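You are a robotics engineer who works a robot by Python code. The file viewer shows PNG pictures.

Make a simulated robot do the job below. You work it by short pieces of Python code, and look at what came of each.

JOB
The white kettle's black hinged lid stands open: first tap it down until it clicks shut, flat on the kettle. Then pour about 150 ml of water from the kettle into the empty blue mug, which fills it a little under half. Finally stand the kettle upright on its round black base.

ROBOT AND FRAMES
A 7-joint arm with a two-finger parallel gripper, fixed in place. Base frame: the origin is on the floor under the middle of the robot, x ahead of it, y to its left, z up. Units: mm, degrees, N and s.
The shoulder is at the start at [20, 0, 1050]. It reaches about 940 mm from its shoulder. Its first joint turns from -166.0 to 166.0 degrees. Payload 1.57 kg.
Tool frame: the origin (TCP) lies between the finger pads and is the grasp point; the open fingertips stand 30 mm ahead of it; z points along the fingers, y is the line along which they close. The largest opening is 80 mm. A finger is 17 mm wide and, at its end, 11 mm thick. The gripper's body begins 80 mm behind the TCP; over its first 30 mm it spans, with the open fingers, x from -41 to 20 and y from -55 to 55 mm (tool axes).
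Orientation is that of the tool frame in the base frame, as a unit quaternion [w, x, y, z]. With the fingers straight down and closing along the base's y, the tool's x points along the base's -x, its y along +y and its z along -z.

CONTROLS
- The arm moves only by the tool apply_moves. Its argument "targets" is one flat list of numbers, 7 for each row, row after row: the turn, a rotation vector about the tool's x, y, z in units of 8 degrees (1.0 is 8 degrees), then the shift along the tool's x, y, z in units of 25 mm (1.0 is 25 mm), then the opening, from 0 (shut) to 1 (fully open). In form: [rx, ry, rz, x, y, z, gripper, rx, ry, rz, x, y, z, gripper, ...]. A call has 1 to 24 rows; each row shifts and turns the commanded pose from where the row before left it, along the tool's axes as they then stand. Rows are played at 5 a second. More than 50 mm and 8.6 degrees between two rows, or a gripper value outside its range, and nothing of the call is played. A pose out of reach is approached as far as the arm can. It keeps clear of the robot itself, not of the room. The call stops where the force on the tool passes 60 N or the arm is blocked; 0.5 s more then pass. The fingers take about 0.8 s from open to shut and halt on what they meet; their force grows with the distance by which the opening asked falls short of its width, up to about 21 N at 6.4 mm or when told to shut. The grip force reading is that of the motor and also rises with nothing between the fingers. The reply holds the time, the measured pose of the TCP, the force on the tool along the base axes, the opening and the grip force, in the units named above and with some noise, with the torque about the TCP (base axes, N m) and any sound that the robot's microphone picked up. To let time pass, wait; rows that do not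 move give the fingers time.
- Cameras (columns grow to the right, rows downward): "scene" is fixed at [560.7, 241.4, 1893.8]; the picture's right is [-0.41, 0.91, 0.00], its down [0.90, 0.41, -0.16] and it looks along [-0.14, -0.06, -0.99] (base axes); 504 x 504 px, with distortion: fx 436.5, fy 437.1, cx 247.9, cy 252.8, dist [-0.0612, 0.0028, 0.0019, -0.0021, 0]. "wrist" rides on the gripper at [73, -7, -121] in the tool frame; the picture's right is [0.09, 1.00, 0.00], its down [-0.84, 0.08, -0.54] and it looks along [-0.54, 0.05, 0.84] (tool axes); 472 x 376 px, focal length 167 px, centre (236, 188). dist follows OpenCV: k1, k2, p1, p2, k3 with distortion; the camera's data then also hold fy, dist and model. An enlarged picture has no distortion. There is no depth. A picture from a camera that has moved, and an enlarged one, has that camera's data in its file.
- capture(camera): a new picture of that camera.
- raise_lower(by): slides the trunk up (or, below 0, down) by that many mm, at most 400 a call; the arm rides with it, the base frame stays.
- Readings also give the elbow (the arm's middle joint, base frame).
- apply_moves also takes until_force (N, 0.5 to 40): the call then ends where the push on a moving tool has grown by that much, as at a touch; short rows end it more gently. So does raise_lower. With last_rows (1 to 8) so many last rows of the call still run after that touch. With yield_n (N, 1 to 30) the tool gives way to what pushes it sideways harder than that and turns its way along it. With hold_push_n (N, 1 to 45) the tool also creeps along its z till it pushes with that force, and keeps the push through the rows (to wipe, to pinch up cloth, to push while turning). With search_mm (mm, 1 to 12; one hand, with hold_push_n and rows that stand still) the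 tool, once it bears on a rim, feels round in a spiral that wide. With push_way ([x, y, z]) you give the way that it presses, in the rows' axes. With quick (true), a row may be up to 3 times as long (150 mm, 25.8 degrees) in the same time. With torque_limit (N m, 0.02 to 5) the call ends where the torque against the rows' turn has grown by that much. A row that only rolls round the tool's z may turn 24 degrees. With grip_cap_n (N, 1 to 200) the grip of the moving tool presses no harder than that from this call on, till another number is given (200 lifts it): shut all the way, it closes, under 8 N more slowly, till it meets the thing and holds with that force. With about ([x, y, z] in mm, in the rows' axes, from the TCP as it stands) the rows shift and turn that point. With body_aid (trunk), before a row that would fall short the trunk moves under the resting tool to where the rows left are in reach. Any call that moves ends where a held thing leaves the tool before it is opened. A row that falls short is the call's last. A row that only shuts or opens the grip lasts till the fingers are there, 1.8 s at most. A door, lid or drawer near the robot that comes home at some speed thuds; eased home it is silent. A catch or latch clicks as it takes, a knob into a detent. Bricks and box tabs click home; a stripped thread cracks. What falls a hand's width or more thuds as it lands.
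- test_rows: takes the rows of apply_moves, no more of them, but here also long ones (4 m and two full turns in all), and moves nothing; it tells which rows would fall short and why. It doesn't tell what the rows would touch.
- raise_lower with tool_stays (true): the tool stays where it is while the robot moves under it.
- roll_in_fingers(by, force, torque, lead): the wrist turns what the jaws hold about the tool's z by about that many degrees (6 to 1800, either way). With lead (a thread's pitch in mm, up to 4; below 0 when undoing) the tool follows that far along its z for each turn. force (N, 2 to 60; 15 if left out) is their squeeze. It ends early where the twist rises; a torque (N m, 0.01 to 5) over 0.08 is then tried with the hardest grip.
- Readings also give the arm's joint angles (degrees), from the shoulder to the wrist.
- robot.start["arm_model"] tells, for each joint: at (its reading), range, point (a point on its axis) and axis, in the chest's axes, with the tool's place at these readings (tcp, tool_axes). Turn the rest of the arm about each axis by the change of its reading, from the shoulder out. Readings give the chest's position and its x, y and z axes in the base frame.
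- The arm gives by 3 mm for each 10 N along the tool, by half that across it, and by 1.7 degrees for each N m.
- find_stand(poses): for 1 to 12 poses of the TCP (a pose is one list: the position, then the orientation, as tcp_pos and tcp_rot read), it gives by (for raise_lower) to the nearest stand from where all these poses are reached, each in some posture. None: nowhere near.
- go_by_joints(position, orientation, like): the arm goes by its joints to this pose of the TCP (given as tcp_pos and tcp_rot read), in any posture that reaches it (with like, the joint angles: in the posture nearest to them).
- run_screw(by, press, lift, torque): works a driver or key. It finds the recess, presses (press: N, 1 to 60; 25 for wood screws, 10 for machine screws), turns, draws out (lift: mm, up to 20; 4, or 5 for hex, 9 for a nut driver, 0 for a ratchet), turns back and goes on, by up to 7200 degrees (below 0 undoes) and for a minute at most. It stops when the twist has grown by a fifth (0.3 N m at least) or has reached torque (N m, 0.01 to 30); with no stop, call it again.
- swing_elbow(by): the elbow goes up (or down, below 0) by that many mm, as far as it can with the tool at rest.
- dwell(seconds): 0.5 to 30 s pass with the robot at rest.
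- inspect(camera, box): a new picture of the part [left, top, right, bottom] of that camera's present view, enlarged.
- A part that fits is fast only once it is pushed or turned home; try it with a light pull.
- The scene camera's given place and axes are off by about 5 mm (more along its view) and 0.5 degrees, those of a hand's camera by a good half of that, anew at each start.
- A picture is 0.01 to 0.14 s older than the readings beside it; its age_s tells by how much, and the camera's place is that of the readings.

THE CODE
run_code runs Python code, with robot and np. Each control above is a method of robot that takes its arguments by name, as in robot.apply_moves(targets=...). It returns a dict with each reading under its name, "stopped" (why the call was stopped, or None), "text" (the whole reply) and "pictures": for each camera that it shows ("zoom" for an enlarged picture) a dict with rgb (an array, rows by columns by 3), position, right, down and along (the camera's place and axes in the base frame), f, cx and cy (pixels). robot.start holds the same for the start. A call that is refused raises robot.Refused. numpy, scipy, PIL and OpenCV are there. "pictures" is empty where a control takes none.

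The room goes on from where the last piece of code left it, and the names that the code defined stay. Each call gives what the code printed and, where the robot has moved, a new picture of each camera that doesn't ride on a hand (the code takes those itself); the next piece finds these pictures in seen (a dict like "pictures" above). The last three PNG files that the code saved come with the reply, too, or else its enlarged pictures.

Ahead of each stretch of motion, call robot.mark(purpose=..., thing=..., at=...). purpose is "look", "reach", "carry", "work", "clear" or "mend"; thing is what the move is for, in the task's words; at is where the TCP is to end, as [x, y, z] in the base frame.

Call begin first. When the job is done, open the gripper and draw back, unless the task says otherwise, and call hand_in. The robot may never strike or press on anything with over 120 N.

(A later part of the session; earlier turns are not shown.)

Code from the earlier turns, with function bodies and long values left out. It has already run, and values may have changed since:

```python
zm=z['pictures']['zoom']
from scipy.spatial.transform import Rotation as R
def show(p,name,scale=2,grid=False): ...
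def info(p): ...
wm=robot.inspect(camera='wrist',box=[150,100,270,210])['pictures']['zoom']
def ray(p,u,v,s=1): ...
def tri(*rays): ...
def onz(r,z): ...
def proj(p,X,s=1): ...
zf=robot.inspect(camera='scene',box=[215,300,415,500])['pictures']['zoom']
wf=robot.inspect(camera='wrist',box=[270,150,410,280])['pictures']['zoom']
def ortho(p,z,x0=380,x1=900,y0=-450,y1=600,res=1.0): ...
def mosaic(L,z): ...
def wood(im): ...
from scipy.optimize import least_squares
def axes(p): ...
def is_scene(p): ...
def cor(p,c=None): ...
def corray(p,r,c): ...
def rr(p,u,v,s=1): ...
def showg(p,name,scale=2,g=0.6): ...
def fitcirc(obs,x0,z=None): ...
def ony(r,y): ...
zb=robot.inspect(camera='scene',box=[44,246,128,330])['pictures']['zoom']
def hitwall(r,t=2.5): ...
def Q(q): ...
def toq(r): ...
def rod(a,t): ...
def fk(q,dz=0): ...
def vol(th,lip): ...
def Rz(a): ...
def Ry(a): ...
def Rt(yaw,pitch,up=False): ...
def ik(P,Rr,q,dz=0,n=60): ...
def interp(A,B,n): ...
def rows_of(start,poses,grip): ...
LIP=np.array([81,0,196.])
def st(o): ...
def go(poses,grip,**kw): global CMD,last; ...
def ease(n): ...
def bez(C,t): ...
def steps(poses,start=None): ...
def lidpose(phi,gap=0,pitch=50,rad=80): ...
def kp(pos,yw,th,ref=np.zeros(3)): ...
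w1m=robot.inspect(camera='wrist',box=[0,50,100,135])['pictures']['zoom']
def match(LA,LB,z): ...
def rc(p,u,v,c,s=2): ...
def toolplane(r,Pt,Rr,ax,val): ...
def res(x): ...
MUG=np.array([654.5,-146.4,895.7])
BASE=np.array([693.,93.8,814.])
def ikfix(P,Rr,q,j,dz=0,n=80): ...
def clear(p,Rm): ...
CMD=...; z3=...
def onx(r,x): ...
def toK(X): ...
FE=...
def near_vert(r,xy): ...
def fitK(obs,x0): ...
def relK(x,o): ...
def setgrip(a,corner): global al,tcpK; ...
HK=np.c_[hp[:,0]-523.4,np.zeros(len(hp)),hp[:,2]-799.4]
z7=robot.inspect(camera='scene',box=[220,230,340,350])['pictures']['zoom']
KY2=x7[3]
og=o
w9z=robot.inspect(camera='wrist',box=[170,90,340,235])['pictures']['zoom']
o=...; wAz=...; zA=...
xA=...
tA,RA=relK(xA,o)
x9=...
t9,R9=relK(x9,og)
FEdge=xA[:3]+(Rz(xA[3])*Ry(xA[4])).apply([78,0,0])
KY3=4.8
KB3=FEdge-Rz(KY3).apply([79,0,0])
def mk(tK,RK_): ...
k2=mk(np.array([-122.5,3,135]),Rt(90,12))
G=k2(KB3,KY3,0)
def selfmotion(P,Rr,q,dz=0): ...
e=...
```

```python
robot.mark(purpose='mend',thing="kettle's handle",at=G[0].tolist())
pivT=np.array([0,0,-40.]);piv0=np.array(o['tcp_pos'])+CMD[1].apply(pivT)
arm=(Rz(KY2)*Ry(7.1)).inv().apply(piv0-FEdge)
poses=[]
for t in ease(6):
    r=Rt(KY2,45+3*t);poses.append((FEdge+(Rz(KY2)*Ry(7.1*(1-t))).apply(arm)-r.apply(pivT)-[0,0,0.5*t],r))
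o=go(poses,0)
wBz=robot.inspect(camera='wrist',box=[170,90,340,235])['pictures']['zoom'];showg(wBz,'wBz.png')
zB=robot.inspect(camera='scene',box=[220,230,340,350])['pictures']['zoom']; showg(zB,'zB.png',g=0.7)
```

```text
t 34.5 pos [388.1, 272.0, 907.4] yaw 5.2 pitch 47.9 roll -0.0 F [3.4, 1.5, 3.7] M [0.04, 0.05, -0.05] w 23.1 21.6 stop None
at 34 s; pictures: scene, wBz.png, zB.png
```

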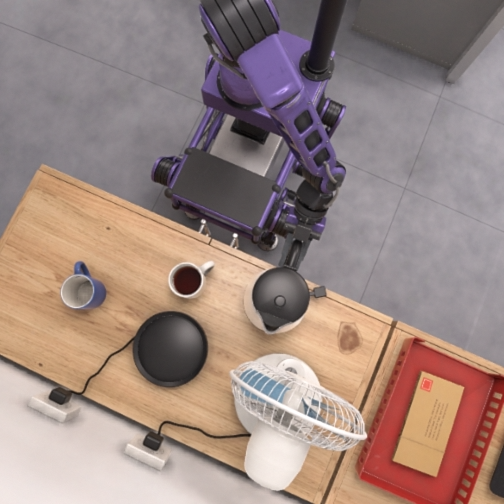

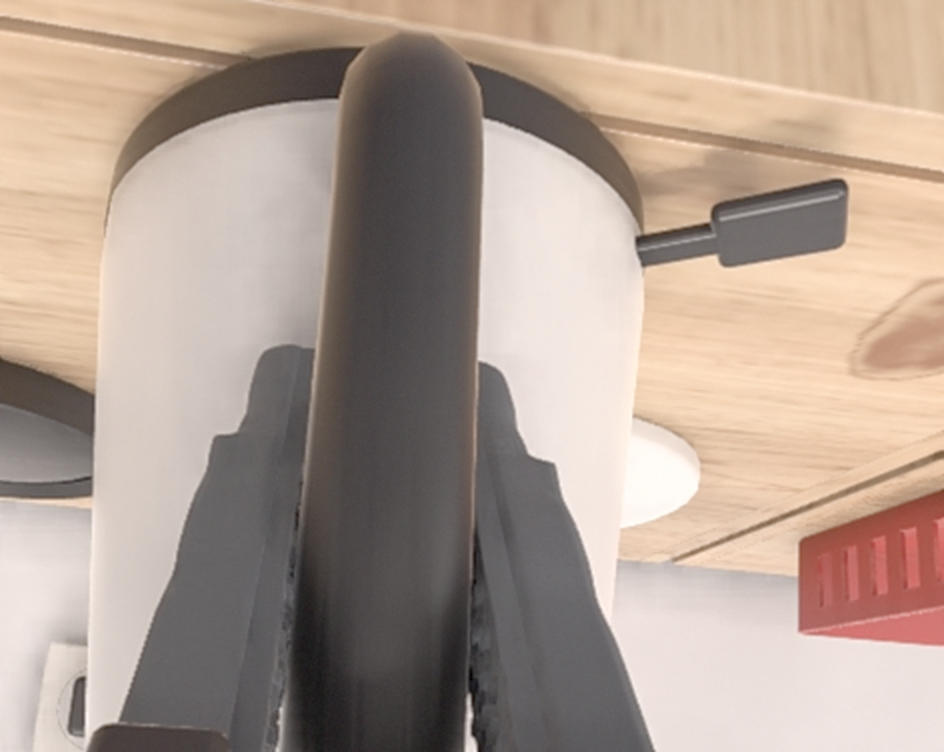

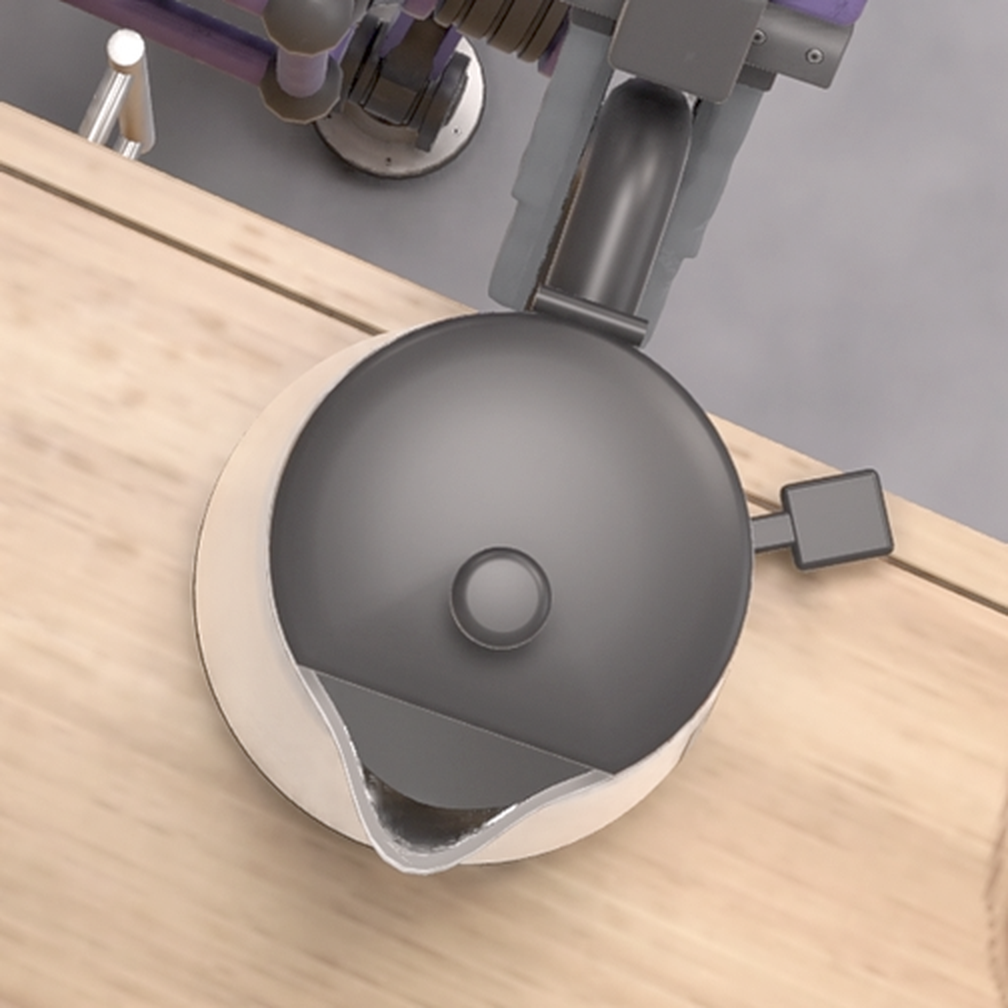

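```python
xB,e=fitK([(zB,'knob',501,598),(zB,'spout',415,875),(zB,'lidR',297,663),(zB,'lidL',616,776),(zB,'hinge',594,315),(zB,'swo',876,468),(zB,'swi',780,486),(wBz,'wswo',847,181),(wBz,'wroot',637,251)],[510,283,810,5,8,0]);print(xB,e);relK(xB,o)
KB3=np.r_[xB[:2],800.8];KY3=xB[3];G=k2(KB3,KY3,0);print(G[0])
from scipy.interpolate import CubicSpline,PchipInterpolator
def handpts(w):
    return np.array([[x,s*(w/2+t),z] for x in(-8.5,8.5) for s in(-1,1) for t in (0,14) for z in range(-70,31,10)]+[[x,y,z] for x in(-41,0,20) for y in(-55,-20,0,20,55) for z in(-84,-110,-160)]+[[x,y,z] for x in(55,95) for y in(-30,-7,15) for z in(-105,-140)])
def clearK(P,Rr,w=52):
    X=Rz(-KY3).apply(Rr.apply(handpts(w))+P-KB3)
    d1=np.linalg.norm(X[:,None]-HK[None],axis=2).min()-11.5
    rad=np.linalg.norm(X[:,:2],axis=1)-np.interp(X[:,2],[0,196],[81,60])
    return round(min(d1,np.hypot(np.maximum(rad,0),np.maximum(X[:,2]-208,0)).min()))
def spl(keys,ts):
    K=np.array(keys,float);f=PchipInterpolator(K[:,0],K[:,1:]);return [(v[:3],Rt(v[3],v[4])) for v in f(ts)]
PRE=G[0]-65*G[1].apply([0,0,1])
later=lambda yaw:[k2(KB3+[20,0,110],KY3,0,phi=22),k2([530,120,930],yaw/2,10,phi=22),k2(MUG+[0,0,60],yaw,60,LIP),k2(MUG+[0,0,22],yaw,82,LIP),k2(MUG+[0,0,60],yaw,60,LIP),k2(BASE+[0,0,80],-70,0,phi=22),k2(BASE,-70,0,phi=22),k2(BASE,-70,0)]
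for pm,zm_ in ((36,990),(44,985),(52,985)):
    keys=[[0,*CMD[0],5,48],[.28,340,264,965,8,52],[.55,328,232,zm_,48,pm],[.8,350,207,965,80,22],[1,*PRE,90+KY3,12]]
    poses=spl(keys,np.linspace(0,1,13)[1:])
    print(pm,[clearK(*p) for p in poses])
    q=np.array(o['joint angles'])
    for i,p in enumerate(spl(keys,np.linspace(0,1,61)[1:])):
        q,e=ik(*p,q)
        if i%10==9: print('  ',q.round(0),round(e,1))
    print(robot.test_rows(targets=rows_of(CMD,poses+[G]+later(-30),0.6))['text'][:130])
    print('  probe',robot.test_rows(targets=rows_of(CMD,poses+[G,(G[0],G[1]*Rz(170))],0.6))['text'][:130])
```

```text
[483.2 279.7 801.4   4.8  -0.1  -0.3] 0.5393770978798358
tcpK [-95.3  -0.2 106.1] pitch 48.0 tip corner [-72.9  -0.   94. ] front edge z 801.6
[360.9 272.3 935.8]
36 [15, 14, 13, 11, 13, 22, 24, 25, 28, 27, 27, 22]
   [-10.  14.  46. 137. -87.  37. 122.] 0.0
   [ -6.   4.  48. 141. -82.  28. 114.] 0.0
   [ -91.  -11.  -52.  147. -164.   19.  158.] 84.2
   [-111.  -54.  -88.  147. -164.   13.  101.] 71.7
   [-113.  -69. -101.  141. -164.  -11.   75.] 0.0
   [-119.  -76. -107.  130. -164.  -29.   66.] 0.0
would fall short: row 6, 7, 8, 9, 10, 11, 12, 13, 14, 15, 16 (row 6: joint 4 at its end (1 is at the shoulder); short by 16.0 mm a
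  probe would fall short: row 6, 7, 8, 9, 10, 11, 12, 13, 14 (row 6: joint 4 at its end (1 is at the shoulder); short by 16.0 mm and 17.0 
44 [15, 14, 13, 11, 12, 21, 24, 26, 28, 27, 27, 22]
   [-10.  14.  46. 137. -87.  37. 122.] 0.0
   [ -6.   5.  48. 140. -80.  28. 112.] 0.0
   [ -78.   -8.  -39.  147. -164.    9.  160.] 37.6
   [-112.  -46.  -87.  147. -164.    9.  108.] 52.8
   [-113.  -69. -101.  141. -164.  -11.   75.] 0.0
   [-119.  -76. -107.  130. -164.  -29.   66.] 0.0
would fall short: row 6, 7, 8, 9, 10, 11, 12, 13, 14, 15 (row 6: joint 4 at its end (1 is at the shoulder); short by 11.0 mm and 1
  probe would fall short: row 6, 7, 8, 9, 10, 11, 12, 13, 14 (row 6: joint 4 at its end (1 is at the shoulder); short by 11.0 mm and 12.0 
52 [15, 14, 13, 11, 12, 21, 26, 27, 29, 27, 26, 22]
   [-10.  14.  46. 137. -88.  37. 123.] 0.0
   [ -6.   5.  48. 140. -79.  28. 111.] 0.0
   [-66.  -6. -29. 147. -50.   1.  47.] 0.0
   [-111.  -29.  -87.  147.  -63.   -7.   15.] 24.8
   [-119.  -52. -111.  141. -113.  -25.   29.] 0.0
   [-128.  -57. -122.  130. -129.  -42.   35.] 0.0
would fall short: row 8, 9, 10 (row 8: joint 4 at its end (1 is at the shoulder); short by 13.0 mm and 14.0 degrees; another postu
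  probe would fall short: row 8, 9, 10 (row 8: joint 4 at its end (1 is at the shoulder); short by 13.0 mm and 14.0 degrees; another postu
at 34 s; pictures: scene
```

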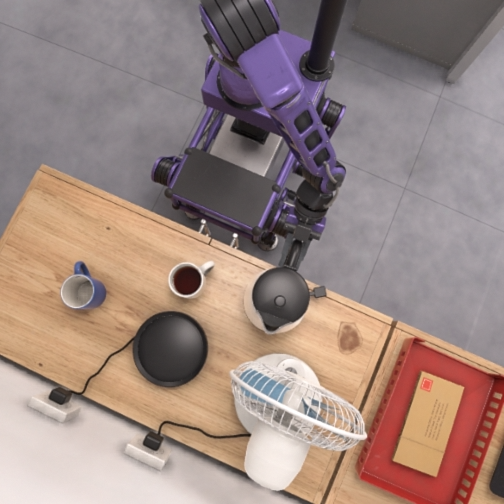

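```python
for pm,ym,back in ((36,50,0),(42,50,0),(48,55,0),(52,55,0),(48,55,10),(54,55,10)):
    Gm=G[0]-back*Rz(ym).apply([1,0,0])
    keys=[[0,*CMD[0],5,48],[.25,G[0][0]-back/2,270,930,16,49],[.6,Gm[0],Gm[1]-2,936,ym,pm],[1,*G[0],90+KY3,12]]
    ts=np.linspace(0,1,13)[1:];poses=spl(keys,ts);ws=np.interp(ts,[0,.6,1],[72,72,52])
    print(pm,ym,back,[clearK(*p,w) for p,w in zip(poses,ws)])
    q=np.array(o['joint angles'])
    for i,p in enumerate(spl(keys,np.linspace(0,1,61)[1:])):
        q,e=ik(*p,q)
        if i%10==9: print('  ',q.round(0),round(e,1))
    print(robot.test_rows(targets=rows_of(CMD,poses+later(-30),0.6))['text'][:130])
    print('  probe',robot.test_rows(targets=rows_of(CMD,poses+[(G[0],G[1]*Rz(a)) for a in range(20,241,20)],0.6))['text'][:130])
```

```text
36 50 0 [17, 24, 24, 22, 15, 7, 1, 0, 0, 5, 11, 14]
   [ -10.   19.   44.  139. -104.   38.  132.] 0.0
   [  -5.   15.   45.  143. -119.   29.  135.] 0.0
   [  13.   18.   54.  147. -160.   30.  152.] 10.5
   [  43.   52.   78.  147. -164.   32.  111.] 18.9
   [  53.   73.   78.  143. -164.   12.   80.] 0.0
   [  52.   80.   73.  130. -164.  -19.   66.] 0.0
would fall short: row 7, 8, 9, 10 (row 7: joint 4 at its end (1 is at the shoulder); short by 3.0 mm and 12.0 degrees; another pos
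  probe would fall short: row 7, 8, 9, 10 (row 7: joint 4 at its end (1 is at the shoulder); short by 3.0 mm and 12.0 degrees; another pos
42 50 0 [17, 24, 24, 22, 16, 8, 2, 0, 0, 5, 11, 14]
   [ -10.   19.   44.  139. -104.   38.  132.] 0.0
   [  -5.   15.   45.  142. -117.   29.  133.] 0.0
   [  13.   16.   54.  146. -154.   23.  148.] 0.0
   [  40.   38.   75.  146. -164.   23.  122.] 0.0
   [  51.   65.   78.  142. -164.   10.   86.] 0.0
   [  52.   80.   73.  130. -164.  -19.   66.] 0.0
every row is in reach
  probe every row is in reach
48 55 0 [17, 24, 24, 22, 14, 6, 1, 0, 1, 6, 11, 14]
   [ -10.   19.   44.  139. -104.   38.  133.] 0.0
   [  -4.   15.   45.  142. -117.   27.  133.] 0.0
   [  16.   16.   56.  144. -154.   16.  143.] 0.0
   [  37.   30.   72.  142. -164.    9.  124.] 0.0
   [  49.   56.   77.  139. -164.    3.   91.] 0.0
   [  52.   80.   73.  130. -164.  -19.   66.] 0.0
every row is in reach
  probe every row is in reach
52 55 0 [17, 24, 24, 22, 14, 7, 1, 0, 1, 6, 11, 14]
   [ -10.   19.   44.  139. -105.   38.  133.] 0.0
   [  -4.   14.   44.  142. -115.   26.  131.] 0.0
   [  13.   14.   53.  142. -146.   11.  136.] 0.0
   [  33.   25.   68.  140. -164.    3.  127.] 0.0
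   [  47.   52.   76.  139. -164.    1.   94.] 0.0
   [  52.   80.   73.  130. -164.  -19.   66.] 0.0
every row is in reach
  probe every row is in reach
48 55 10 [19, 23, 23, 23, 21, 14, 9, 6, 6, 9, 13, 14]
   [ -10.   19.   44.  140. -104.   38.  133.] 0.0
   [  -4.   14.   45.  143. -117.   27.  133.] 0.0
   [  18.   15.   57.  145. -158.   16.  147.] 0.0
   [  40.   30.   74.  143. -164.    9.  123.] 0.0
   [  50.   56.   77.  140. -164.    3.   90.] 0.0
   [  52.   80.   73.  130. -164.  -19.   66.] 0.0
every row is in reach
  probe every row is in reach
54 55 10 [19, 23, 23, 23, 21, 15, 10, 7, 7, 9, 13, 14]
   [ -11.   19.   44.  140. -105.   38.  134.] 0.0
   [  -5.   14.   45.  142. -114.   26.  131.] 0.0
   [  13.   13.   52.  142. -144.    9.  134.] 0.0
   [  34.   23.   68.  140. -161.    1.  125.] 0.0
   [  48.   50.   76.  139. -164.    0.   95.] 0.0
   [  52.   80.   73.  130. -164.  -19.   66.] 0.0
every row is in reach
  probe every row is in reach
at 34 s; pictures: scene
```

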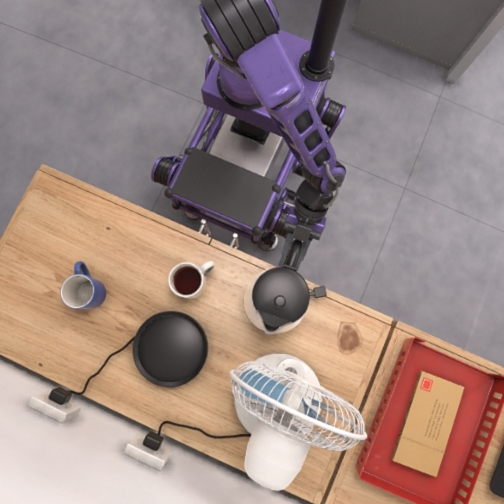

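```python
def swing(pm,dx,dy,zz,n=16):
    keys=[[0,*CMD[0],5,48],[.25,G[0][0]-12,270,938,16,51],[.58,G[0][0]+dx,G[0][1]+dy,zz,55,pm],[.82,G[0][0]-4,G[0][1]-26,944,83,29],[1,*(G[0]-22*G[1].apply([0,0,1])),90+KY3,12]]
    ts=np.linspace(0,1,n+1)[1:];return spl(keys,ts),np.interp(ts,[0,.6,1],[60,58,52])
for pm,dx,dy,zz in ((50,-16,-12,945),(54,-20,-16,950),(58,-24,-20,950),(46,-14,-8,945)):
    poses,ws=swing(pm,dx,dy,zz,15)
    print(pm,[clearK(*p,w) for p,w in zip(poses,ws)],min(np.linalg.norm(p[0]-225*p[1].apply([0,0,1])-[22,0,1050]) for p in poses).round())
    print(robot.test_rows(targets=rows_of(CMD,poses+[G]+later(-30),0.6))['text'][:130])
    for sg in (1,-1): print('  probe',sg,robot.test_rows(targets=rows_of(CMD,poses+[(G[0],G[1]*Rz(sg*a)) for a in range(40,361,40)],0.6))['text'][:130])
```

```text
50 [17, 17, 15, 14, 13, 12, 11, 10, 10, 11, 13, 15, 15, 14, 14] 283.0
every row is in reach
  probe 1 would fall short: row 24 (row 24: joint 7 at its end (1 is at the shoulder); short by 0.0 mm and 22.0 degrees; another posture of 
  probe -1 would fall short: row 22, 23, 24 (row 22: joint 5, 7 at its end (1 is at the shoulder); short by 2.0 mm and 41.0 degrees; another 
54 [17, 17, 15, 14, 13, 12, 11, 10, 9, 10, 12, 15, 15, 15, 14] 290.0
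every row is in reach
  probe 1 would fall short: row 24 (row 24: joint 7 at its end (1 is at the shoulder); short by 0.0 mm and 22.0 degrees; another posture of 
  probe -1 would fall short: row 22, 23, 24 (row 22: joint 5, 7 at its end (1 is at the shoulder); short by 2.0 mm and 41.0 degrees; another 
58 [17, 17, 16, 14, 13, 13, 12, 10, 8, 8, 12, 14, 15, 14, 14] 296.0
every row is in reach
  probe 1 would fall short: row 24 (row 24: joint 7 at its end (1 is at the shoulder); short by 0.0 mm and 22.0 degrees; another posture of 
  probe -1 would fall short: row 22, 23, 24 (row 22: joint 5, 7 at its end (1 is at the shoulder); short by 2.0 mm and 41.0 degrees; another 
46 [18, 17, 15, 14, 13, 12, 11, 10, 9, 11, 14, 15, 15, 14, 14] 277.0
every row is in reach
  probe 1 would fall short: row 24 (row 24: joint 7 at its end (1 is at the shoulder); short by 0.0 mm and 22.0 degrees; another posture of 
  probe -1 would fall short: row 22, 23, 24 (row 22: joint 5, 7 at its end (1 is at the shoulder); short by 2.0 mm and 41.0 degrees; another
at 34 s; pictures: scene
```

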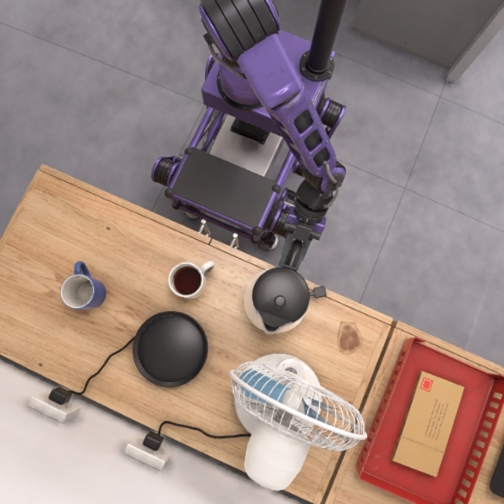

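```python
keys=[[0,*CMD[0],5,48],[.2,G[0][0]-12,270,938,16,51],[.48,G[0][0]-16,G[0][1]-12,945,55,50],[.73,G[0][0]-4,G[0][1]-26,944,83,29],[.88,G[0][0]+0.5,G[0][1]-18,940,92,16],[1,*G[0],90+KY3,12]]
ts=np.linspace(0,1,24)[1:];poses=spl(keys,ts)
print(steps(poses),[clearK(*p,56) for p in poses])
t=robot.test_rows(targets=rows_of(CMD,poses,0.7))['text'];print(t)
if t.startswith('every') and steps(poses)[0]<8.6:
    o=go([CMD],0.7)
    o=go(poses,0.7,until_force=5);print(o['text'])
    wC=robot.capture(camera='wrist')['pictures']['wrist'];show(wC,'wC.png')
    zC=robot.inspect(camera='scene',box=[220,220,340,340])['pictures']['zoom']; showg(zC,'zC.png',g=0.7)
```

```text
(np.float64(7.0), np.float64(15.5)) [14, 16, 15, 13, 12, 12, 11, 11, 10, 9, 9, 9, 10, 12, 14, 15, 15, 14, 13, 13, 13, 13, 13]
every row is in reach
t 36.2 pos [388.6, 271.8, 907.9] yaw 5.2 pitch 47.9 roll -0.0 F [0.2, -0.1, -0.1] M [0.0, 0.0, 0.01] w 56.1 0.1 stop None
t 42.7 pos [360.5, 272.6, 934.8] yaw 95.1 pitch 11.9 roll 0.1 F [-0.2, -0.9, 0.0] M [0.0, 0.0, -0.03] w 56.1 0.1 stop None
clock: 42.7
tcp_pos: [360.5, 272.6, 934.8]
tcp_rot: [-0.425, 0.573, -0.525, -0.465]
contact_force: [-0.2, -0.9, 0.0]
moment: [0.0, 0.0, -0.03]
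grip_width: 56.1
gripper_force: 0.1
joint angles: [51.1, 77.9, 71.6, 129.3, -155.5, -20.2, 58.1]
elbow: [268.3, -254.1, 1113.4]
joints allow a turn about the tool's z of: [150.0, -230.0]
trunk travel left (down, up): [-64.0, 51.0]
chest position: [1.6, -0.1, 1049.6]
chest axes: [[1.0, 0.0, 0.0001], [0.0, 1.0, 0.0], [-0.0001, 0.0, 1.0]]
at 43 s; pictures: scene, wC.png, zC.png
```

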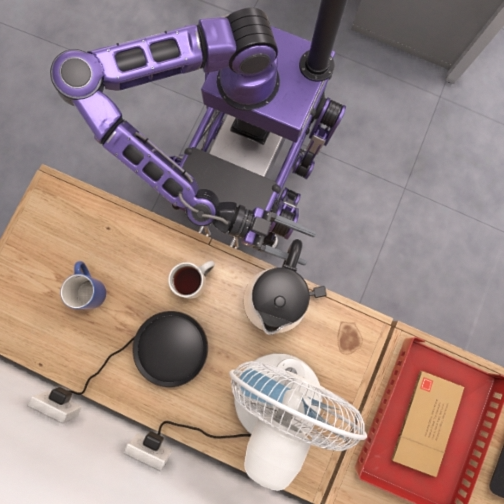

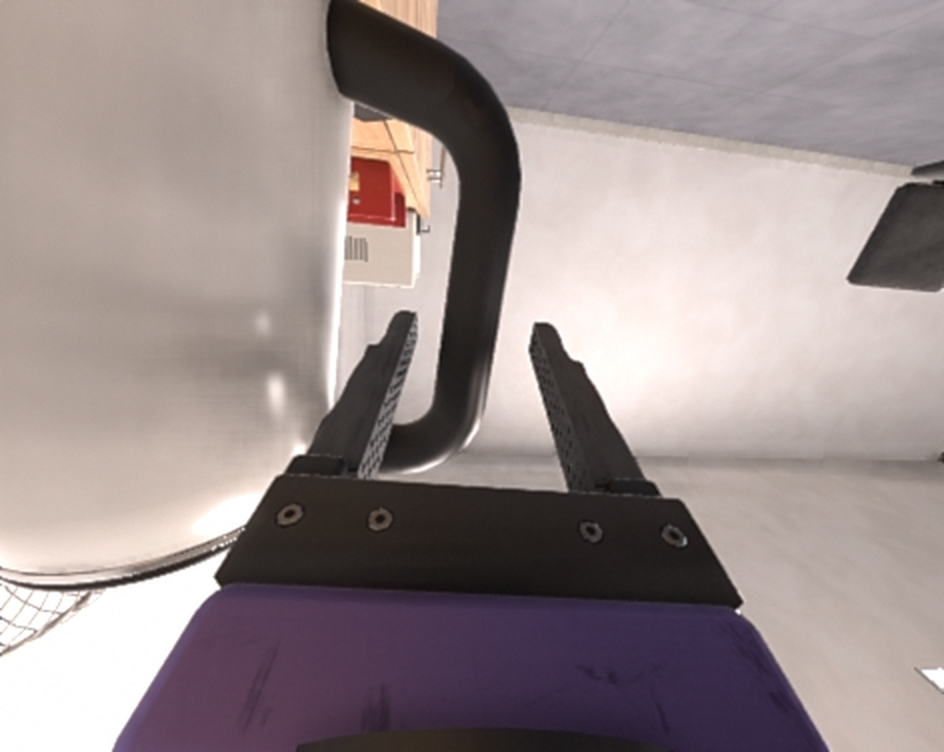

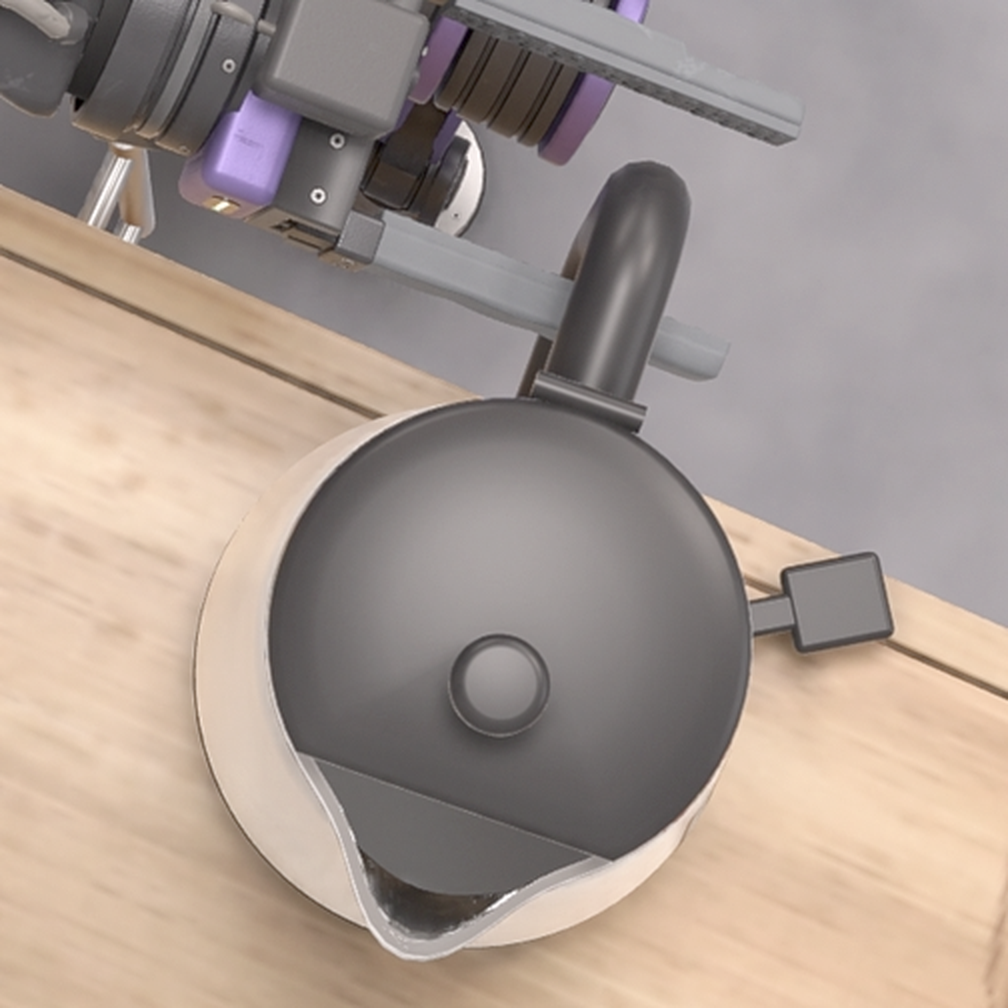

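```python
RK3=Rz(KY3)
def kplane(p,u,v,s=2,KBx=None,RKx=None):
    return toolplane(rr(p,u,v,s),KB3 if KBx is None else KBx,RK3 if RKx is None else RKx,1,0)
for uv in [(458,180),(521,180),(450,260),(512,260),(442,340),(499,340),(435,395),(489,400),(428,414),(478,432),(412,423),(450,460),(392,425),(415,473),(352,130),(343,280),(335,390)]: print(uv,kplane(wC,*uv))
print(RK3.inv().apply(np.array(o['tcp_pos'])-KB3))
```

```text
(458, 180) [-112.1    0.    63.2]
(521, 180) [-134.6    0.    61.2]
(450, 260) [-111.     0.    90.4]
(512, 260) [-134.9    0.    88.3]
(442, 340) [-109.7    0.   122.3]
(499, 340) [-133.6    0.   120.3]
(435, 395) [-108.     0.   147.8]
(489, 400) [-132.3    0.   148.3]
(428, 414) [-105.3    0.   157.5]
(478, 432) [-128.9    0.   165.1]
(412, 423) [-98.2   0.  162.8]
(450, 460) [-116.9    0.   181.6]
(392, 425) [-89.    0.  164.5]
(415, 473) [-100.3    0.   190.5]
(352, 130) [-75.3   0.   51.7]
(343, 280) [-69.8   0.  101.4]
(335, 390) [-64.   0. 149.]
[-122.9    3.3  134. ]
at 43 s; pictures: none, as the robot has not moved
```

```python
k2=mk(np.array([-121,13,133.]),Rt(90,12));G=k2(KB3,KY3,0)
o=go([G,G,G],[0.55,0,0]);og=o
wD=robot.capture(camera='wrist')['pictures']['wrist'];show(wD,'wD.png')
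if 15<o['grip_width']<30:
    robot.mark(purpose='carry',thing='kettle',at=k2(MUG+[0,0,50],-30,60,LIP)[0].tolist())
    poses=[k2(KB3+np.array([0,0,22])*t*t,KY3,0,phi=16*t) for t in ease(8)]
    o=go(poses+[poses[-1]]*2,0);print(o['text'],CMD[0])
    wE=robot.capture(camera='wrist')['pictures']['wrist'];show(wE,'wE.png')
    zE=robot.inspect(camera='scene',box=[220,225,340,345])['pictures']['zoom']; showg(zE,'zE.png',g=0.7)
```

```text
t 43.8 pos [363.5, 281.3, 933.3] yaw 95.0 pitch 11.9 roll 0.3 F [3.3, -0.3, 1.0] M [0.01, 0.15, 0.02] w 23.7 21.7 stop None
t 45.9 pos [361.2, 281.7, 954.8] yaw 94.5 pitch 11.4 roll -15.1 F [1.2, -0.3, -11.1] M [0.06, 0.84, 0.01] w 32.3 20.8 stop None
clock: 45.9
tcp_pos: [361.2, 281.7, 954.8]
tcp_rot: [-0.499, 0.621, -0.461, -0.39]
contact_force: [1.2, -0.3, -11.1]
mean force: [1.08, 0.1, -12.07]
moment: [0.06, 0.84, 0.01]
grip_width: 32.3
gripper_force: 20.8
joint angles: [50.9, 75.1, 73.6, 131.9, -140.3, -16.2, 31.8]
elbow: [269.7, -251.3, 1130.0]
joints allow a turn about the tool's z of: [170.0, -220.0]
trunk travel left (down, up): [-64.0, 51.0]
chest position: [0.2, -0.7, 1047.5]
chest axes: [[1.0, 0.0, -0.0005], [0.0, 1.0, -0.0003], [0.0005, 0.0003, 1.0]] [361.6 282.4 955.8]
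at 46 s; pictures: scene, wD.png, wE.png, zE.png
```

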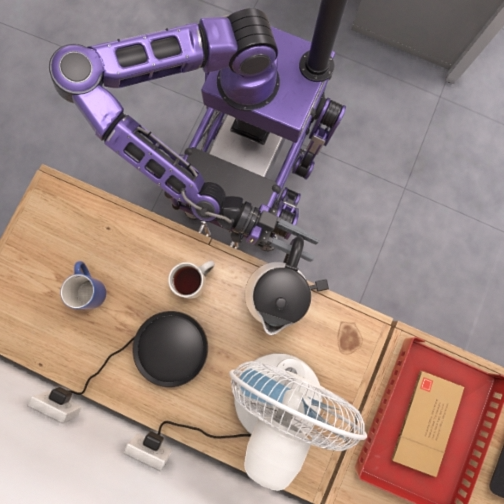

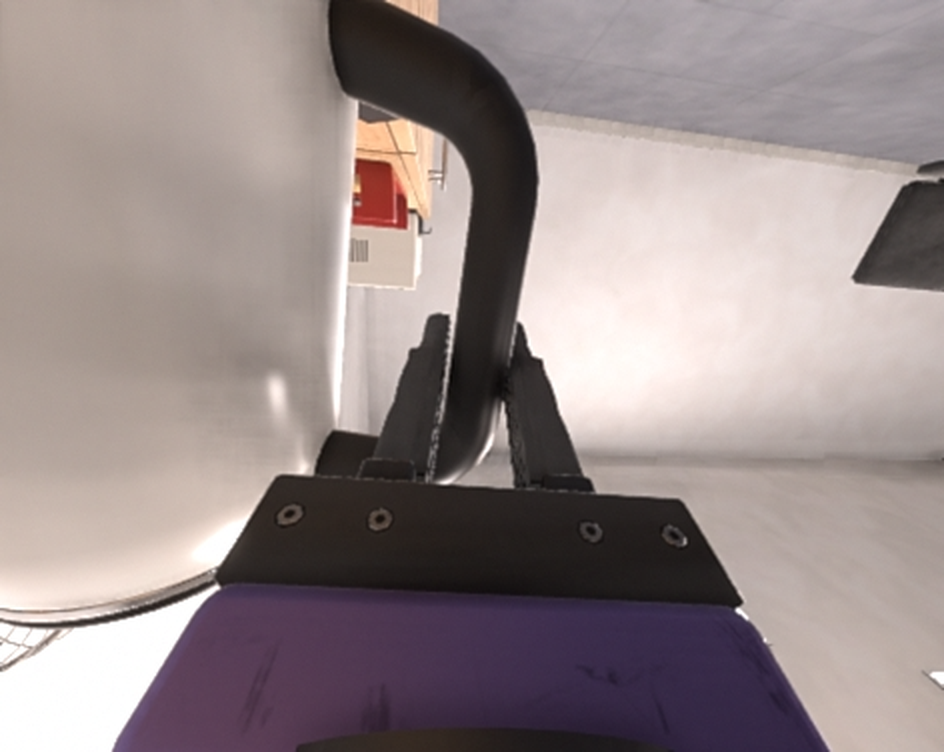

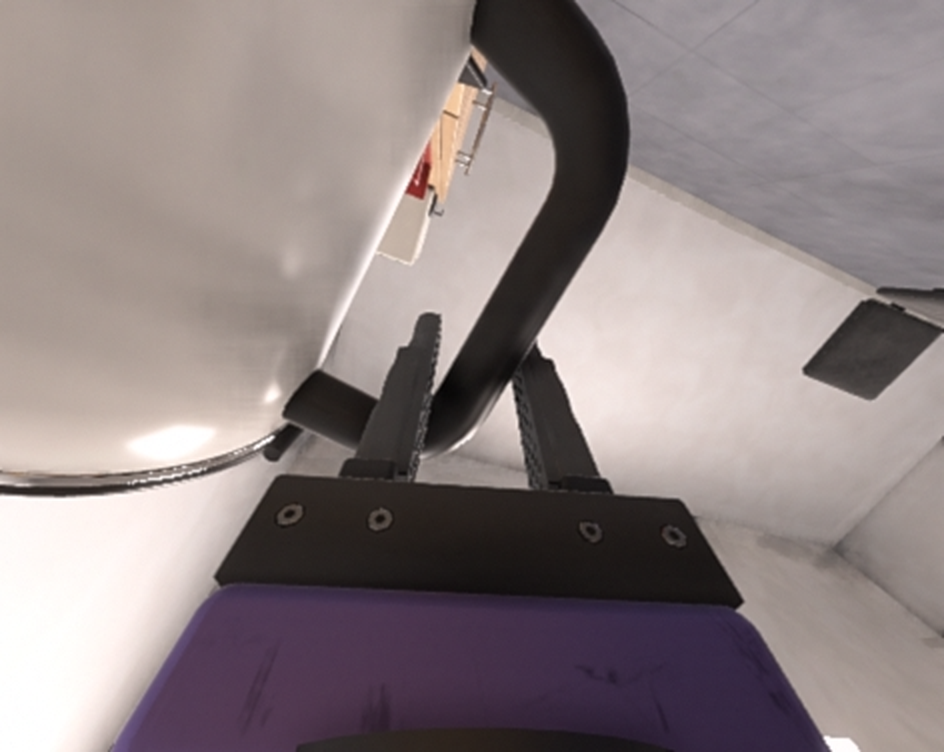

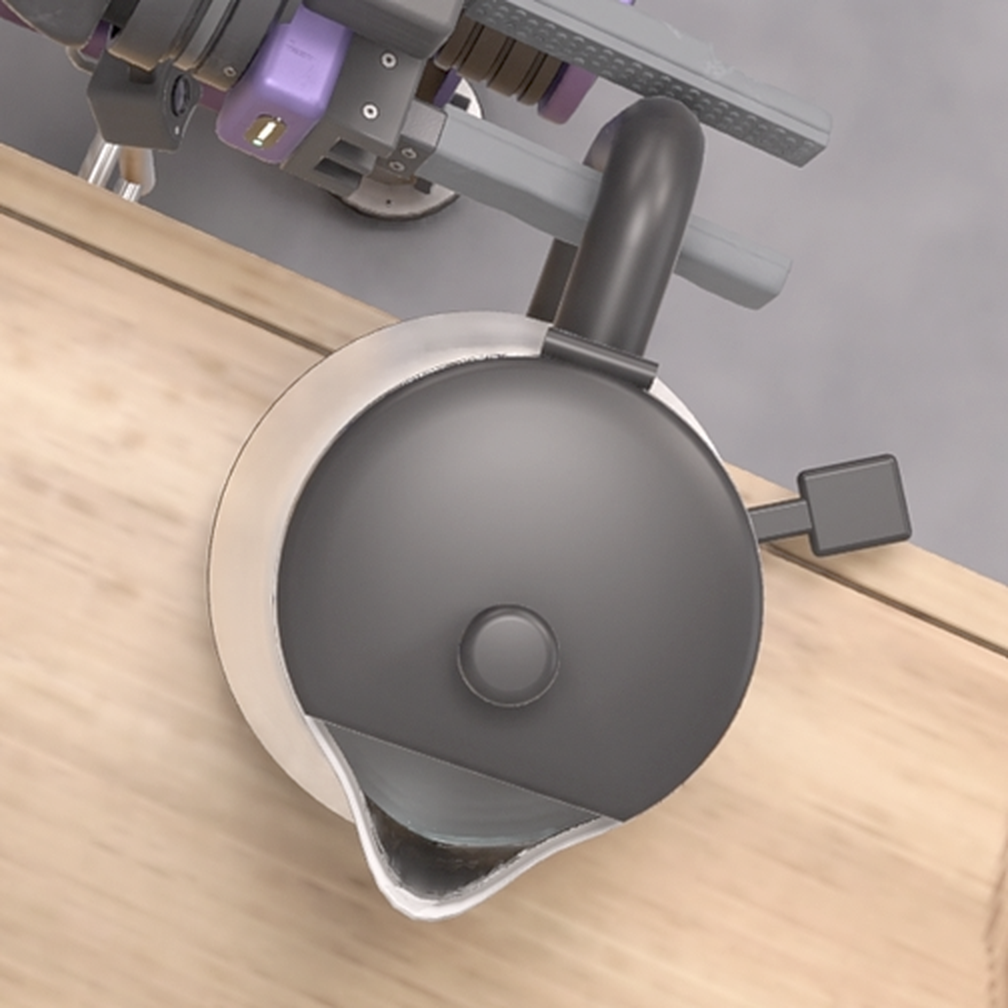

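```python
def relK2(x,o):
    Rk=Rz(x[3])*Ry(x[4])*R.from_euler('x',x[5],degrees=True)
    t=Rk.inv().apply(np.array(o['tcp_pos'])-x[:3]);Rr=Rk.inv()*Q(o['tcp_rot'])
    print('tcpK',t,'rel rot',np.degrees((Rr*Rt(90,12).inv()).as_rotvec()),'front edge z',(x[:3]+Rk.apply([78,0,0]))[2].round(1));return t,Rr
# handle outline in the kettle plane, for fits from the wrist picture
HC=np.array([[-77,38],[-95,42],[-110,47],[-120,54],[-123.3,64],[-123,89],[-121.7,121],[-120.2,148],[-117,161],[-108,172.5],[-95,178],[-80,179],[-62,177.5]])
HCd=np.vstack([np.linspace(HC[i],HC[i+1],30) for i in range(len(HC)-1)])
def fitK2(obs,hobs,x0):
    def f(x):
        Rk=Rz(x[3])*Ry(x[4])*R.from_euler('x',x[5],degrees=True);r=[]
        for p,k,u,v in obs:
            o_,d=rr(p,u,v,2);r+=list(np.cross(x[:3]+Rk.apply(FE[k])-o_,d))
        Hw=x[:3]+Rk.apply(np.c_[HCd[:,0],np.zeros(len(HCd)),HCd[:,1]])
        for p,u,v in hobs:
            o_,d=rr(p,u,v,2);r.append(np.linalg.norm(np.cross(Hw-o_,d),axis=1).min()-11.7)
        return r
    s_=least_squares(f,x0);return s_.x,np.abs(s_.fun).max()
xE,e=fitK2([(zE,'knob',508,655),(zE,'spout',418,920),(zE,'lidR',303,713),(zE,'lidL',629,823),(zE,'hinge',602,355),(zE,'swo',896,453),(zE,'swi',797,471)],[(wE,*uv) for uv in [(555,165),(629,140),(500,280),(560,293),(440,388),(520,92),(595,25),(320,369),(330,436)]],[470,280,808,5,4,0]);print(xE,e);relK2(xE,o)
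poses=[k2(KB3+np.array([8*t,0,22+4*t]),KY3,0,phi=16+18*t) for t in ease(8)]
o=go(poses+[poses[-1]]*2,0);print(o['text'],CMD[0])
wF=robot.capture(camera='wrist')['pictures']['wrist'];show(wF,'wF.png')
zF=robot.inspect(camera='scene',box=[220,225,340,345])['pictures']['zoom']; showg(zF,'zF.png',g=0.7)
```

```text
[468.1 278.7 805.2   5.8   4.6  -0.7] 2.972528191831765
tcpK [-117.7   12.3  140.8] rel rot [  0.8 -19.7  -1.4] front edge z 798.9
t 48.0 pos [369.3, 284.3, 959.4] yaw 94.8 pitch 10.0 roll -32.8 F [0.9, 0.1, -14.0] M [0.05, 1.6, 0.0] w 34.6 21.6 stop None
clock: 48.0
tcp_pos: [369.3, 284.3, 959.4]
tcp_rot: [-0.571, 0.669, -0.373, -0.297]
contact_force: [0.9, 0.1, -14.0]
mean force: [0.01, 0.06, -13.39]
moment: [0.05, 1.6, 0.0]
grip_width: 34.6
gripper_force: 21.6
joint angles: [51.8, 78.6, 74.8, 132.4, -137.6, -12.5, 10.3]
elbow: [267.0, -256.8, 1109.1]
joints allow a turn about the tool's z of: [190.0, -200.0]
trunk travel left (down, up): [-64.0, 51.0]
chest position: [-0.4, -0.6, 1049.2]
chest axes: [[1.0, 0.0, -0.0007], [0.0, 1.0, -0.0004], [0.0007, 0.0004, 1.0]] [369.6 282.4 959.8]
at 48 s; pictures: scene, wF.png, zF.png
```

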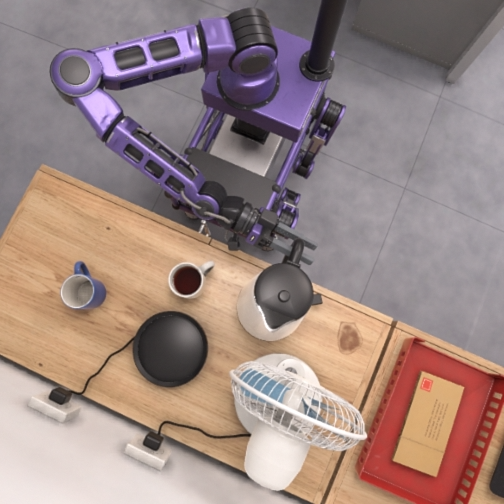

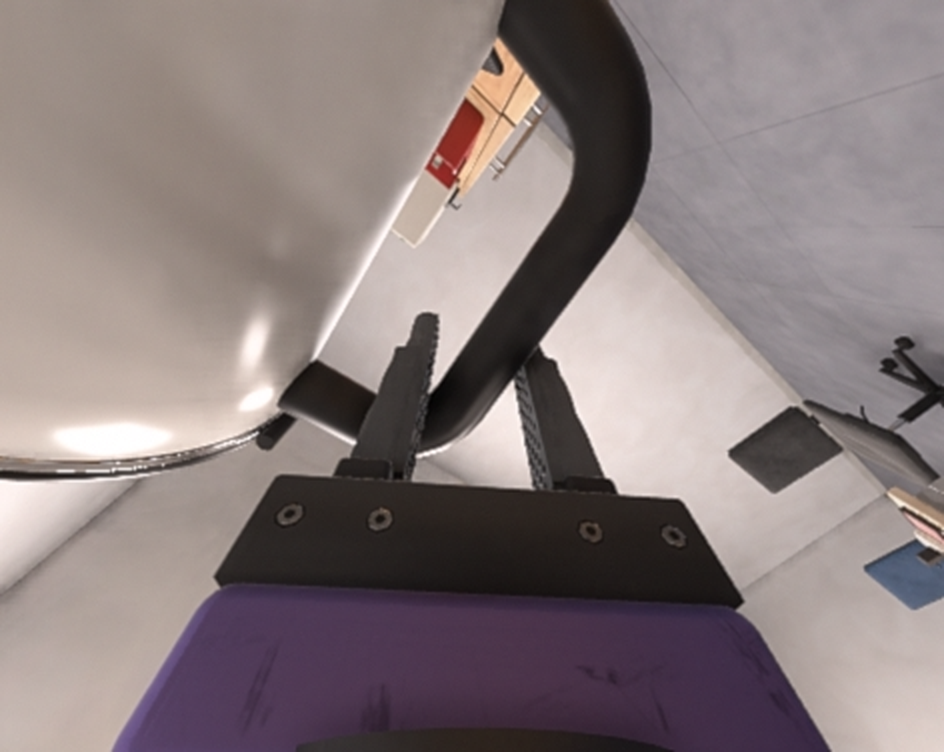

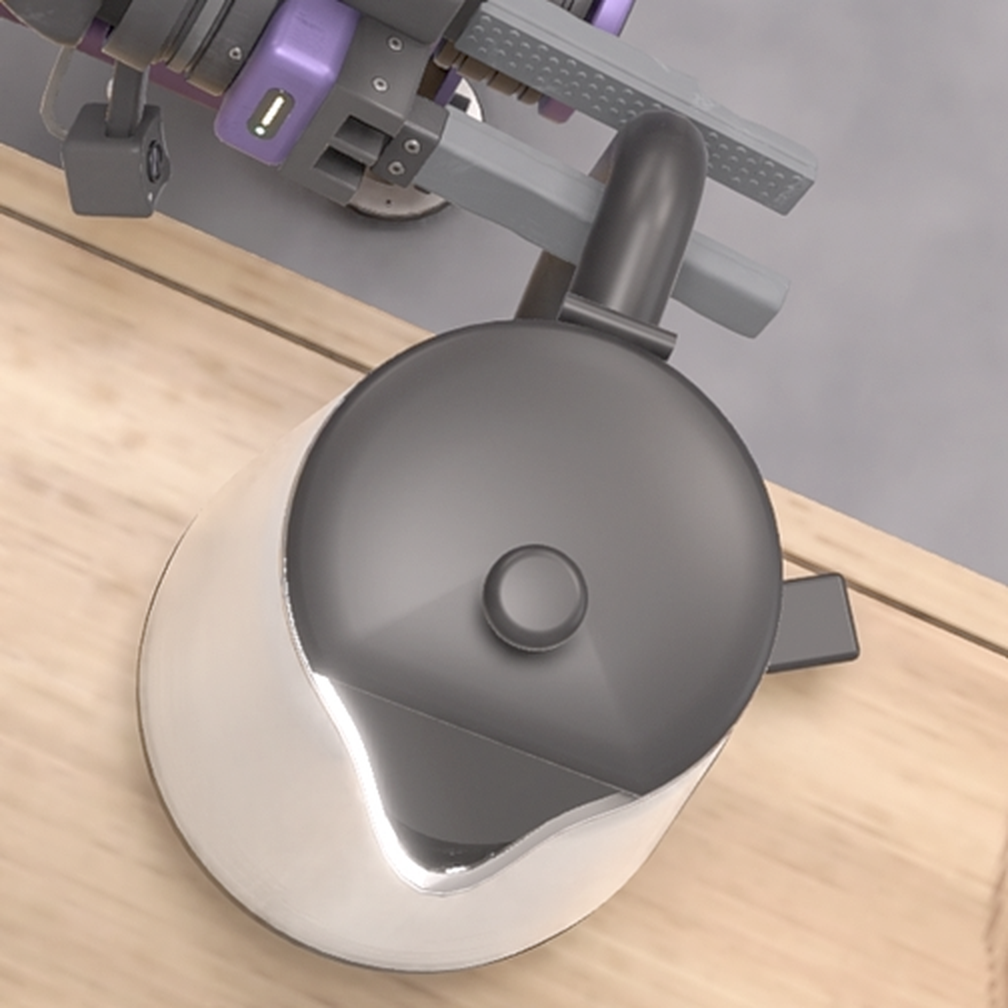

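```python
FE['swo2']=toK(onz(rr(z3,856,626,2),822))
xF,e=fitK2([(zF,'knob',535,598),(zF,'spout',436,897),(zF,'lidR',310,672),(zF,'lidL',644,799),(zF,'hinge',620,322),(zF,'swo',843,572),(zF,'swo2',861,657)],[(wF,*uv) for uv in [(574,160),(651,130),(510,282),(577,296),(436,390),(543,92),(620,20),(317,360),(330,438)]],[500,280,850,5,-10,0]);print(xF,e);tF,RF=relK2(xF,o)
oF=o
# kettle hull points and obstacles
ang=np.radians(np.arange(0,360,15))
KP=np.vstack([np.c_[r*np.cos(ang),r*np.sin(ang),np.full(len(ang),h)] for h,r in [(0,79),(12,81),(40,78),(70,75),(100,72),(130,68),(160,64),(196,60)]]+[[[81,0,196],[74,0,180],[68,0,165],[13,0,222],[-72,103,15],[-50,114,15],[-110,0,35],[-130,0,50]]])
def cyl(X,c,r,zt): return np.hypot(np.maximum(np.linalg.norm(X[:,:2]-c,axis=1)-r,0),np.maximum(X[:,2]-zt,0)).min()
WM=tri(rr(zm,390,160),rr(wm,634,355,2))[0];print('white mug',WM,'handle',tri(rr(zm,458,113),rr(wm,717,207,2)),'blue handle',tri(rr(zb,430,200,2),rr(w1m,100,270,2)))
FANC=tri(rr(zf,452,385,2),rr(wf,484,360,2))[0];print('fan',FANC,onz(rr(zf,76,358,2),FANC[2]),onz(rr(zf,755,675,2),FANC[2]))
```

```text
[509.  273.9 838.    4.8  -9.   -2.8] 2.1382337467055272
tcpK [-117.6   15.   142.5] rel rot [  3.  -23.8  -0.6] front edge z 850.2
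white mug [530.7  70.5 887.2] handle (array([465.1, 104.3, 856.4]), [0.0, 0.0]) blue handle (array([ 594.5, -188. ,  860.1]), [0.0, 0.0])
fan [ 609.   379.4 1067. ] [ 657.1  246.7 1067. ] [ 658.6  521.3 1067. ]
at 48 s; pictures: none, as the robot has not moved
```

```python
def kpose(P,Rr,t=None,Rrel=None):
    t=tF if t is None else t;Rrel=RF if Rrel is None else Rrel
    Rk=Rr*Rrel.inv();return P-Rk.apply(t),Rk
def fan_d(X):
    rad=np.hypot(X[:,1]-384,X[:,2]-1067)-138;dx=np.maximum(np.abs(X[:,0]-658)-48,0)
    return min(np.hypot(np.maximum(rad,0),dx).min(),cyl(X,[700,385],108,850))
def clr(P,Rr,t=None,Rrel=None):
    pk,Rk=kpose(P,Rr,t,Rrel);X=pk+Rk.apply(KP);Hh=P+Rr.apply(handpts(35));A=np.vstack([X,Hh])
    return [round(v) for v in (min(cyl(A,WM[:2],42,888),cyl(A,[478,98],22,880)),min(cyl(A,MUG[:2],41,896),cyl(A,[605,-180],22,888)),fan_d(A),X[:,2].min()-800)]
SAG=Q(oF['tcp_rot']).inv()*CMD[1];print(np.degrees(SAG.as_rotvec()))
RC=RF*SAG   # commanded tool in the kettle's frame
YP=-15
def tp(P,yw,th): return (np.array(P,float),Rz(yw)*Ry(th)*RC)
Rk=Rz(YP)*Ry(45);Pend=MUG+Rz(YP).apply([-18,0,78])+Rk.apply(tF-LIP);print(Pend)
keys=np.array([[0,*CMD[0],4.8,-9,-2.8],[.27,378,258,1050,3,-2,-1],[.55,405,100,1092,-7,5,0],[.8,445,-55,1092,-13,24,0],[1,*Pend,YP,45,0]])
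f=CubicSpline(keys[:,0],keys[:,1:],bc_type='clamped')
poses=[(v[:3],Rz(v[3])*Ry(v[4])*R.from_euler('x',v[5],degrees=True)*RC) for v in f(np.linspace(0,1,25)[1:])]
q=np.array(o['joint angles'])
for p in poses:
    q,e=ik(*p,q);print(p[0],clr(*p,tF,RC),q.round(0),round(e,1))
print(steps(poses),robot.test_rows(targets=rows_of(CMD,poses,0))['text'])
```

```text
[ 0.2  0.2 -1.2]
[ 468.8  -81.1 1076.3]
[369.8 282.5 963.6] [53, 310, 36, 29] [  52.   79.   76.  133. -138.  -12.   10.] 0.0
[370.4 282.3 974. ] [59, 311, 37, 38] [  52.   77.   77.  133. -137.  -13.   12.] 0.0
[371.4 281.1 988.9] [69, 312, 42, 52] [  53.   75.   78.  133. -135.  -14.   14.] 0.0
[ 372.8  278.1 1006.5] [71, 312, 42, 68] [  54.   72.   80.  133. -134.  -16.   17.] 0.0
[ 374.6  272.5 1025. ] [67, 312, 40, 86] [  55.   68.   82.  133. -132.  -18.   20.] 0.0
[ 376.8  263.6 1042.5] [62, 307, 37, 102] [  58.   65.   83.  133. -131.  -21.   23.] 0.0
[ 379.4  250.8 1057.2] [57, 295, 34, 116] [  61.   62.   85.  133. -130.  -23.   26.] 0.0
[ 382.4  233.8 1068.5] [51, 279, 42, 126] [  64.   60.   86.  133. -130.  -26.   28.] 0.0
[ 385.8  213.2 1076.8] [47, 259, 48, 133] [  68.   58.   86.  133. -130.  -29.   30.] 0.0
[ 389.6  189.6 1082.8] [49, 235, 59, 136] [  72.   56.   87.  133. -131.  -32.   32.] 0.0
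[ 393.9  163.5 1086.9] [50, 209, 76, 137] [  77.   55.   86.  133. -132.  -36.   34.] 0.0
[ 398.7  135.4 1089.6] [48, 182, 97, 136] [  81.   53.   86.  132. -133.  -39.   37.] 0.0
[ 403.9  106.  1091.6] [47, 155, 124, 134] [  84.   52.   85.  130. -135.  -43.   39.] 0.0
[ 409.6   75.8 1093.3] [44, 128, 150, 130] [  87.   51.   83.  128. -136.  -48.   42.] 0.0
[ 415.8   45.7 1094.7] [40, 105, 179, 125] [  89.   50.   81.  125. -138.  -52.   45.] 0.0
[ 422.3   16.8 1095.6] [37, 83, 205, 118] [  90.   50.   79.  122. -139.  -56.   48.] 0.0
[ 429.2   -9.9 1095.6] [34, 68, 225, 109] [  90.   49.   76.  118. -141.  -60.   52.] 0.0
[ 436.3  -33.1 1094.7] [35, 57, 244, 98] [  89.   49.   73.  115. -142.  -64.   56.] 0.0
[ 443.5  -51.9 1092.6] [42, 51, 260, 85] [  87.   49.   70.  111. -142.  -67.   61.] 0.0
[ 450.8  -65.3 1089.1] [49, 50, 273, 70] [  85.   49.   68.  108. -142.  -69.   67.] 0.0
[ 457.7  -73.8 1084.8] [54, 50, 281, 56] [  83.   49.   65.  106. -142.  -71.   72.] 0.0
[ 463.4  -78.6 1080.7] [56, 49, 286, 45] [  82.   50.   63.  104. -142.  -72.   77.] 0.0
[ 467.3  -80.6 1077.5] [58, 47, 288, 39] [  80.   50.   62.  103. -142.  -73.   80.] 0.0
[ 468.8  -81.1 1076.3] [58, 47, 289, 37] [  80.   50.   61.  103. -142.  -73.   82.] 0.0
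(np.float64(5.9), np.float64(30.8)) every row is in reach
at 48 s; pictures: scene
```

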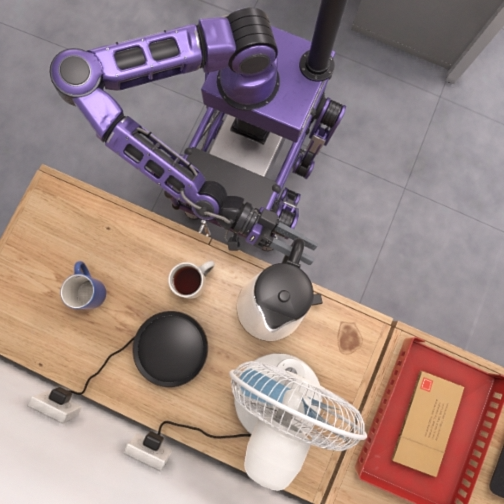

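```python
robot.mark(purpose='carry',thing='kettle',at=Pend.tolist())
o=go(poses,0)
d0=robot.dwell(seconds=1.5);print(d0['text']);o=d0
wG=robot.capture(camera='wrist')['pictures']['wrist'];show(wG,'wG.png')
zG=robot.inspect(camera='scene',box=[30,160,200,330])['pictures']['zoom']; showg(zG,'zG.png',g=0.7)
```

```text
t 53.3 pos [468.3, -81.9, 1075.4] yaw 73.5 pitch 9.2 roll 19.8 F [-0.1, 0.0, -13.7] M [0.33, 0.52, 0.02] w 31.4 20.6 stop None
clock: 54.8
tcp_pos: [468.3, -81.8, 1075.6]
tcp_rot: [0.429, -0.364, 0.669, 0.486]
contact_force: [-1.1, -0.1, -13.6]
mean force: [-0.14, 0.05, -13.85]
moment: [0.36, 0.54, 0.01]
grip_width: 31.4
gripper_force: 20.7
joint angles: [79.9, 50.5, 61.8, 102.3, -142.4, -72.9, 81.8]
elbow: [98.7, -278.7, 1262.1]
trunk travel left (down, up): [-64.0, 51.0]
chest position: [1.0, -0.2, 1048.9]
chest axes: [[1.0, 0.0, -0.0008], [0.0, 1.0, 0.0002], [0.0008, -0.0002, 1.0]]
at 55 s; pictures: scene, wG.png, zG.png
```

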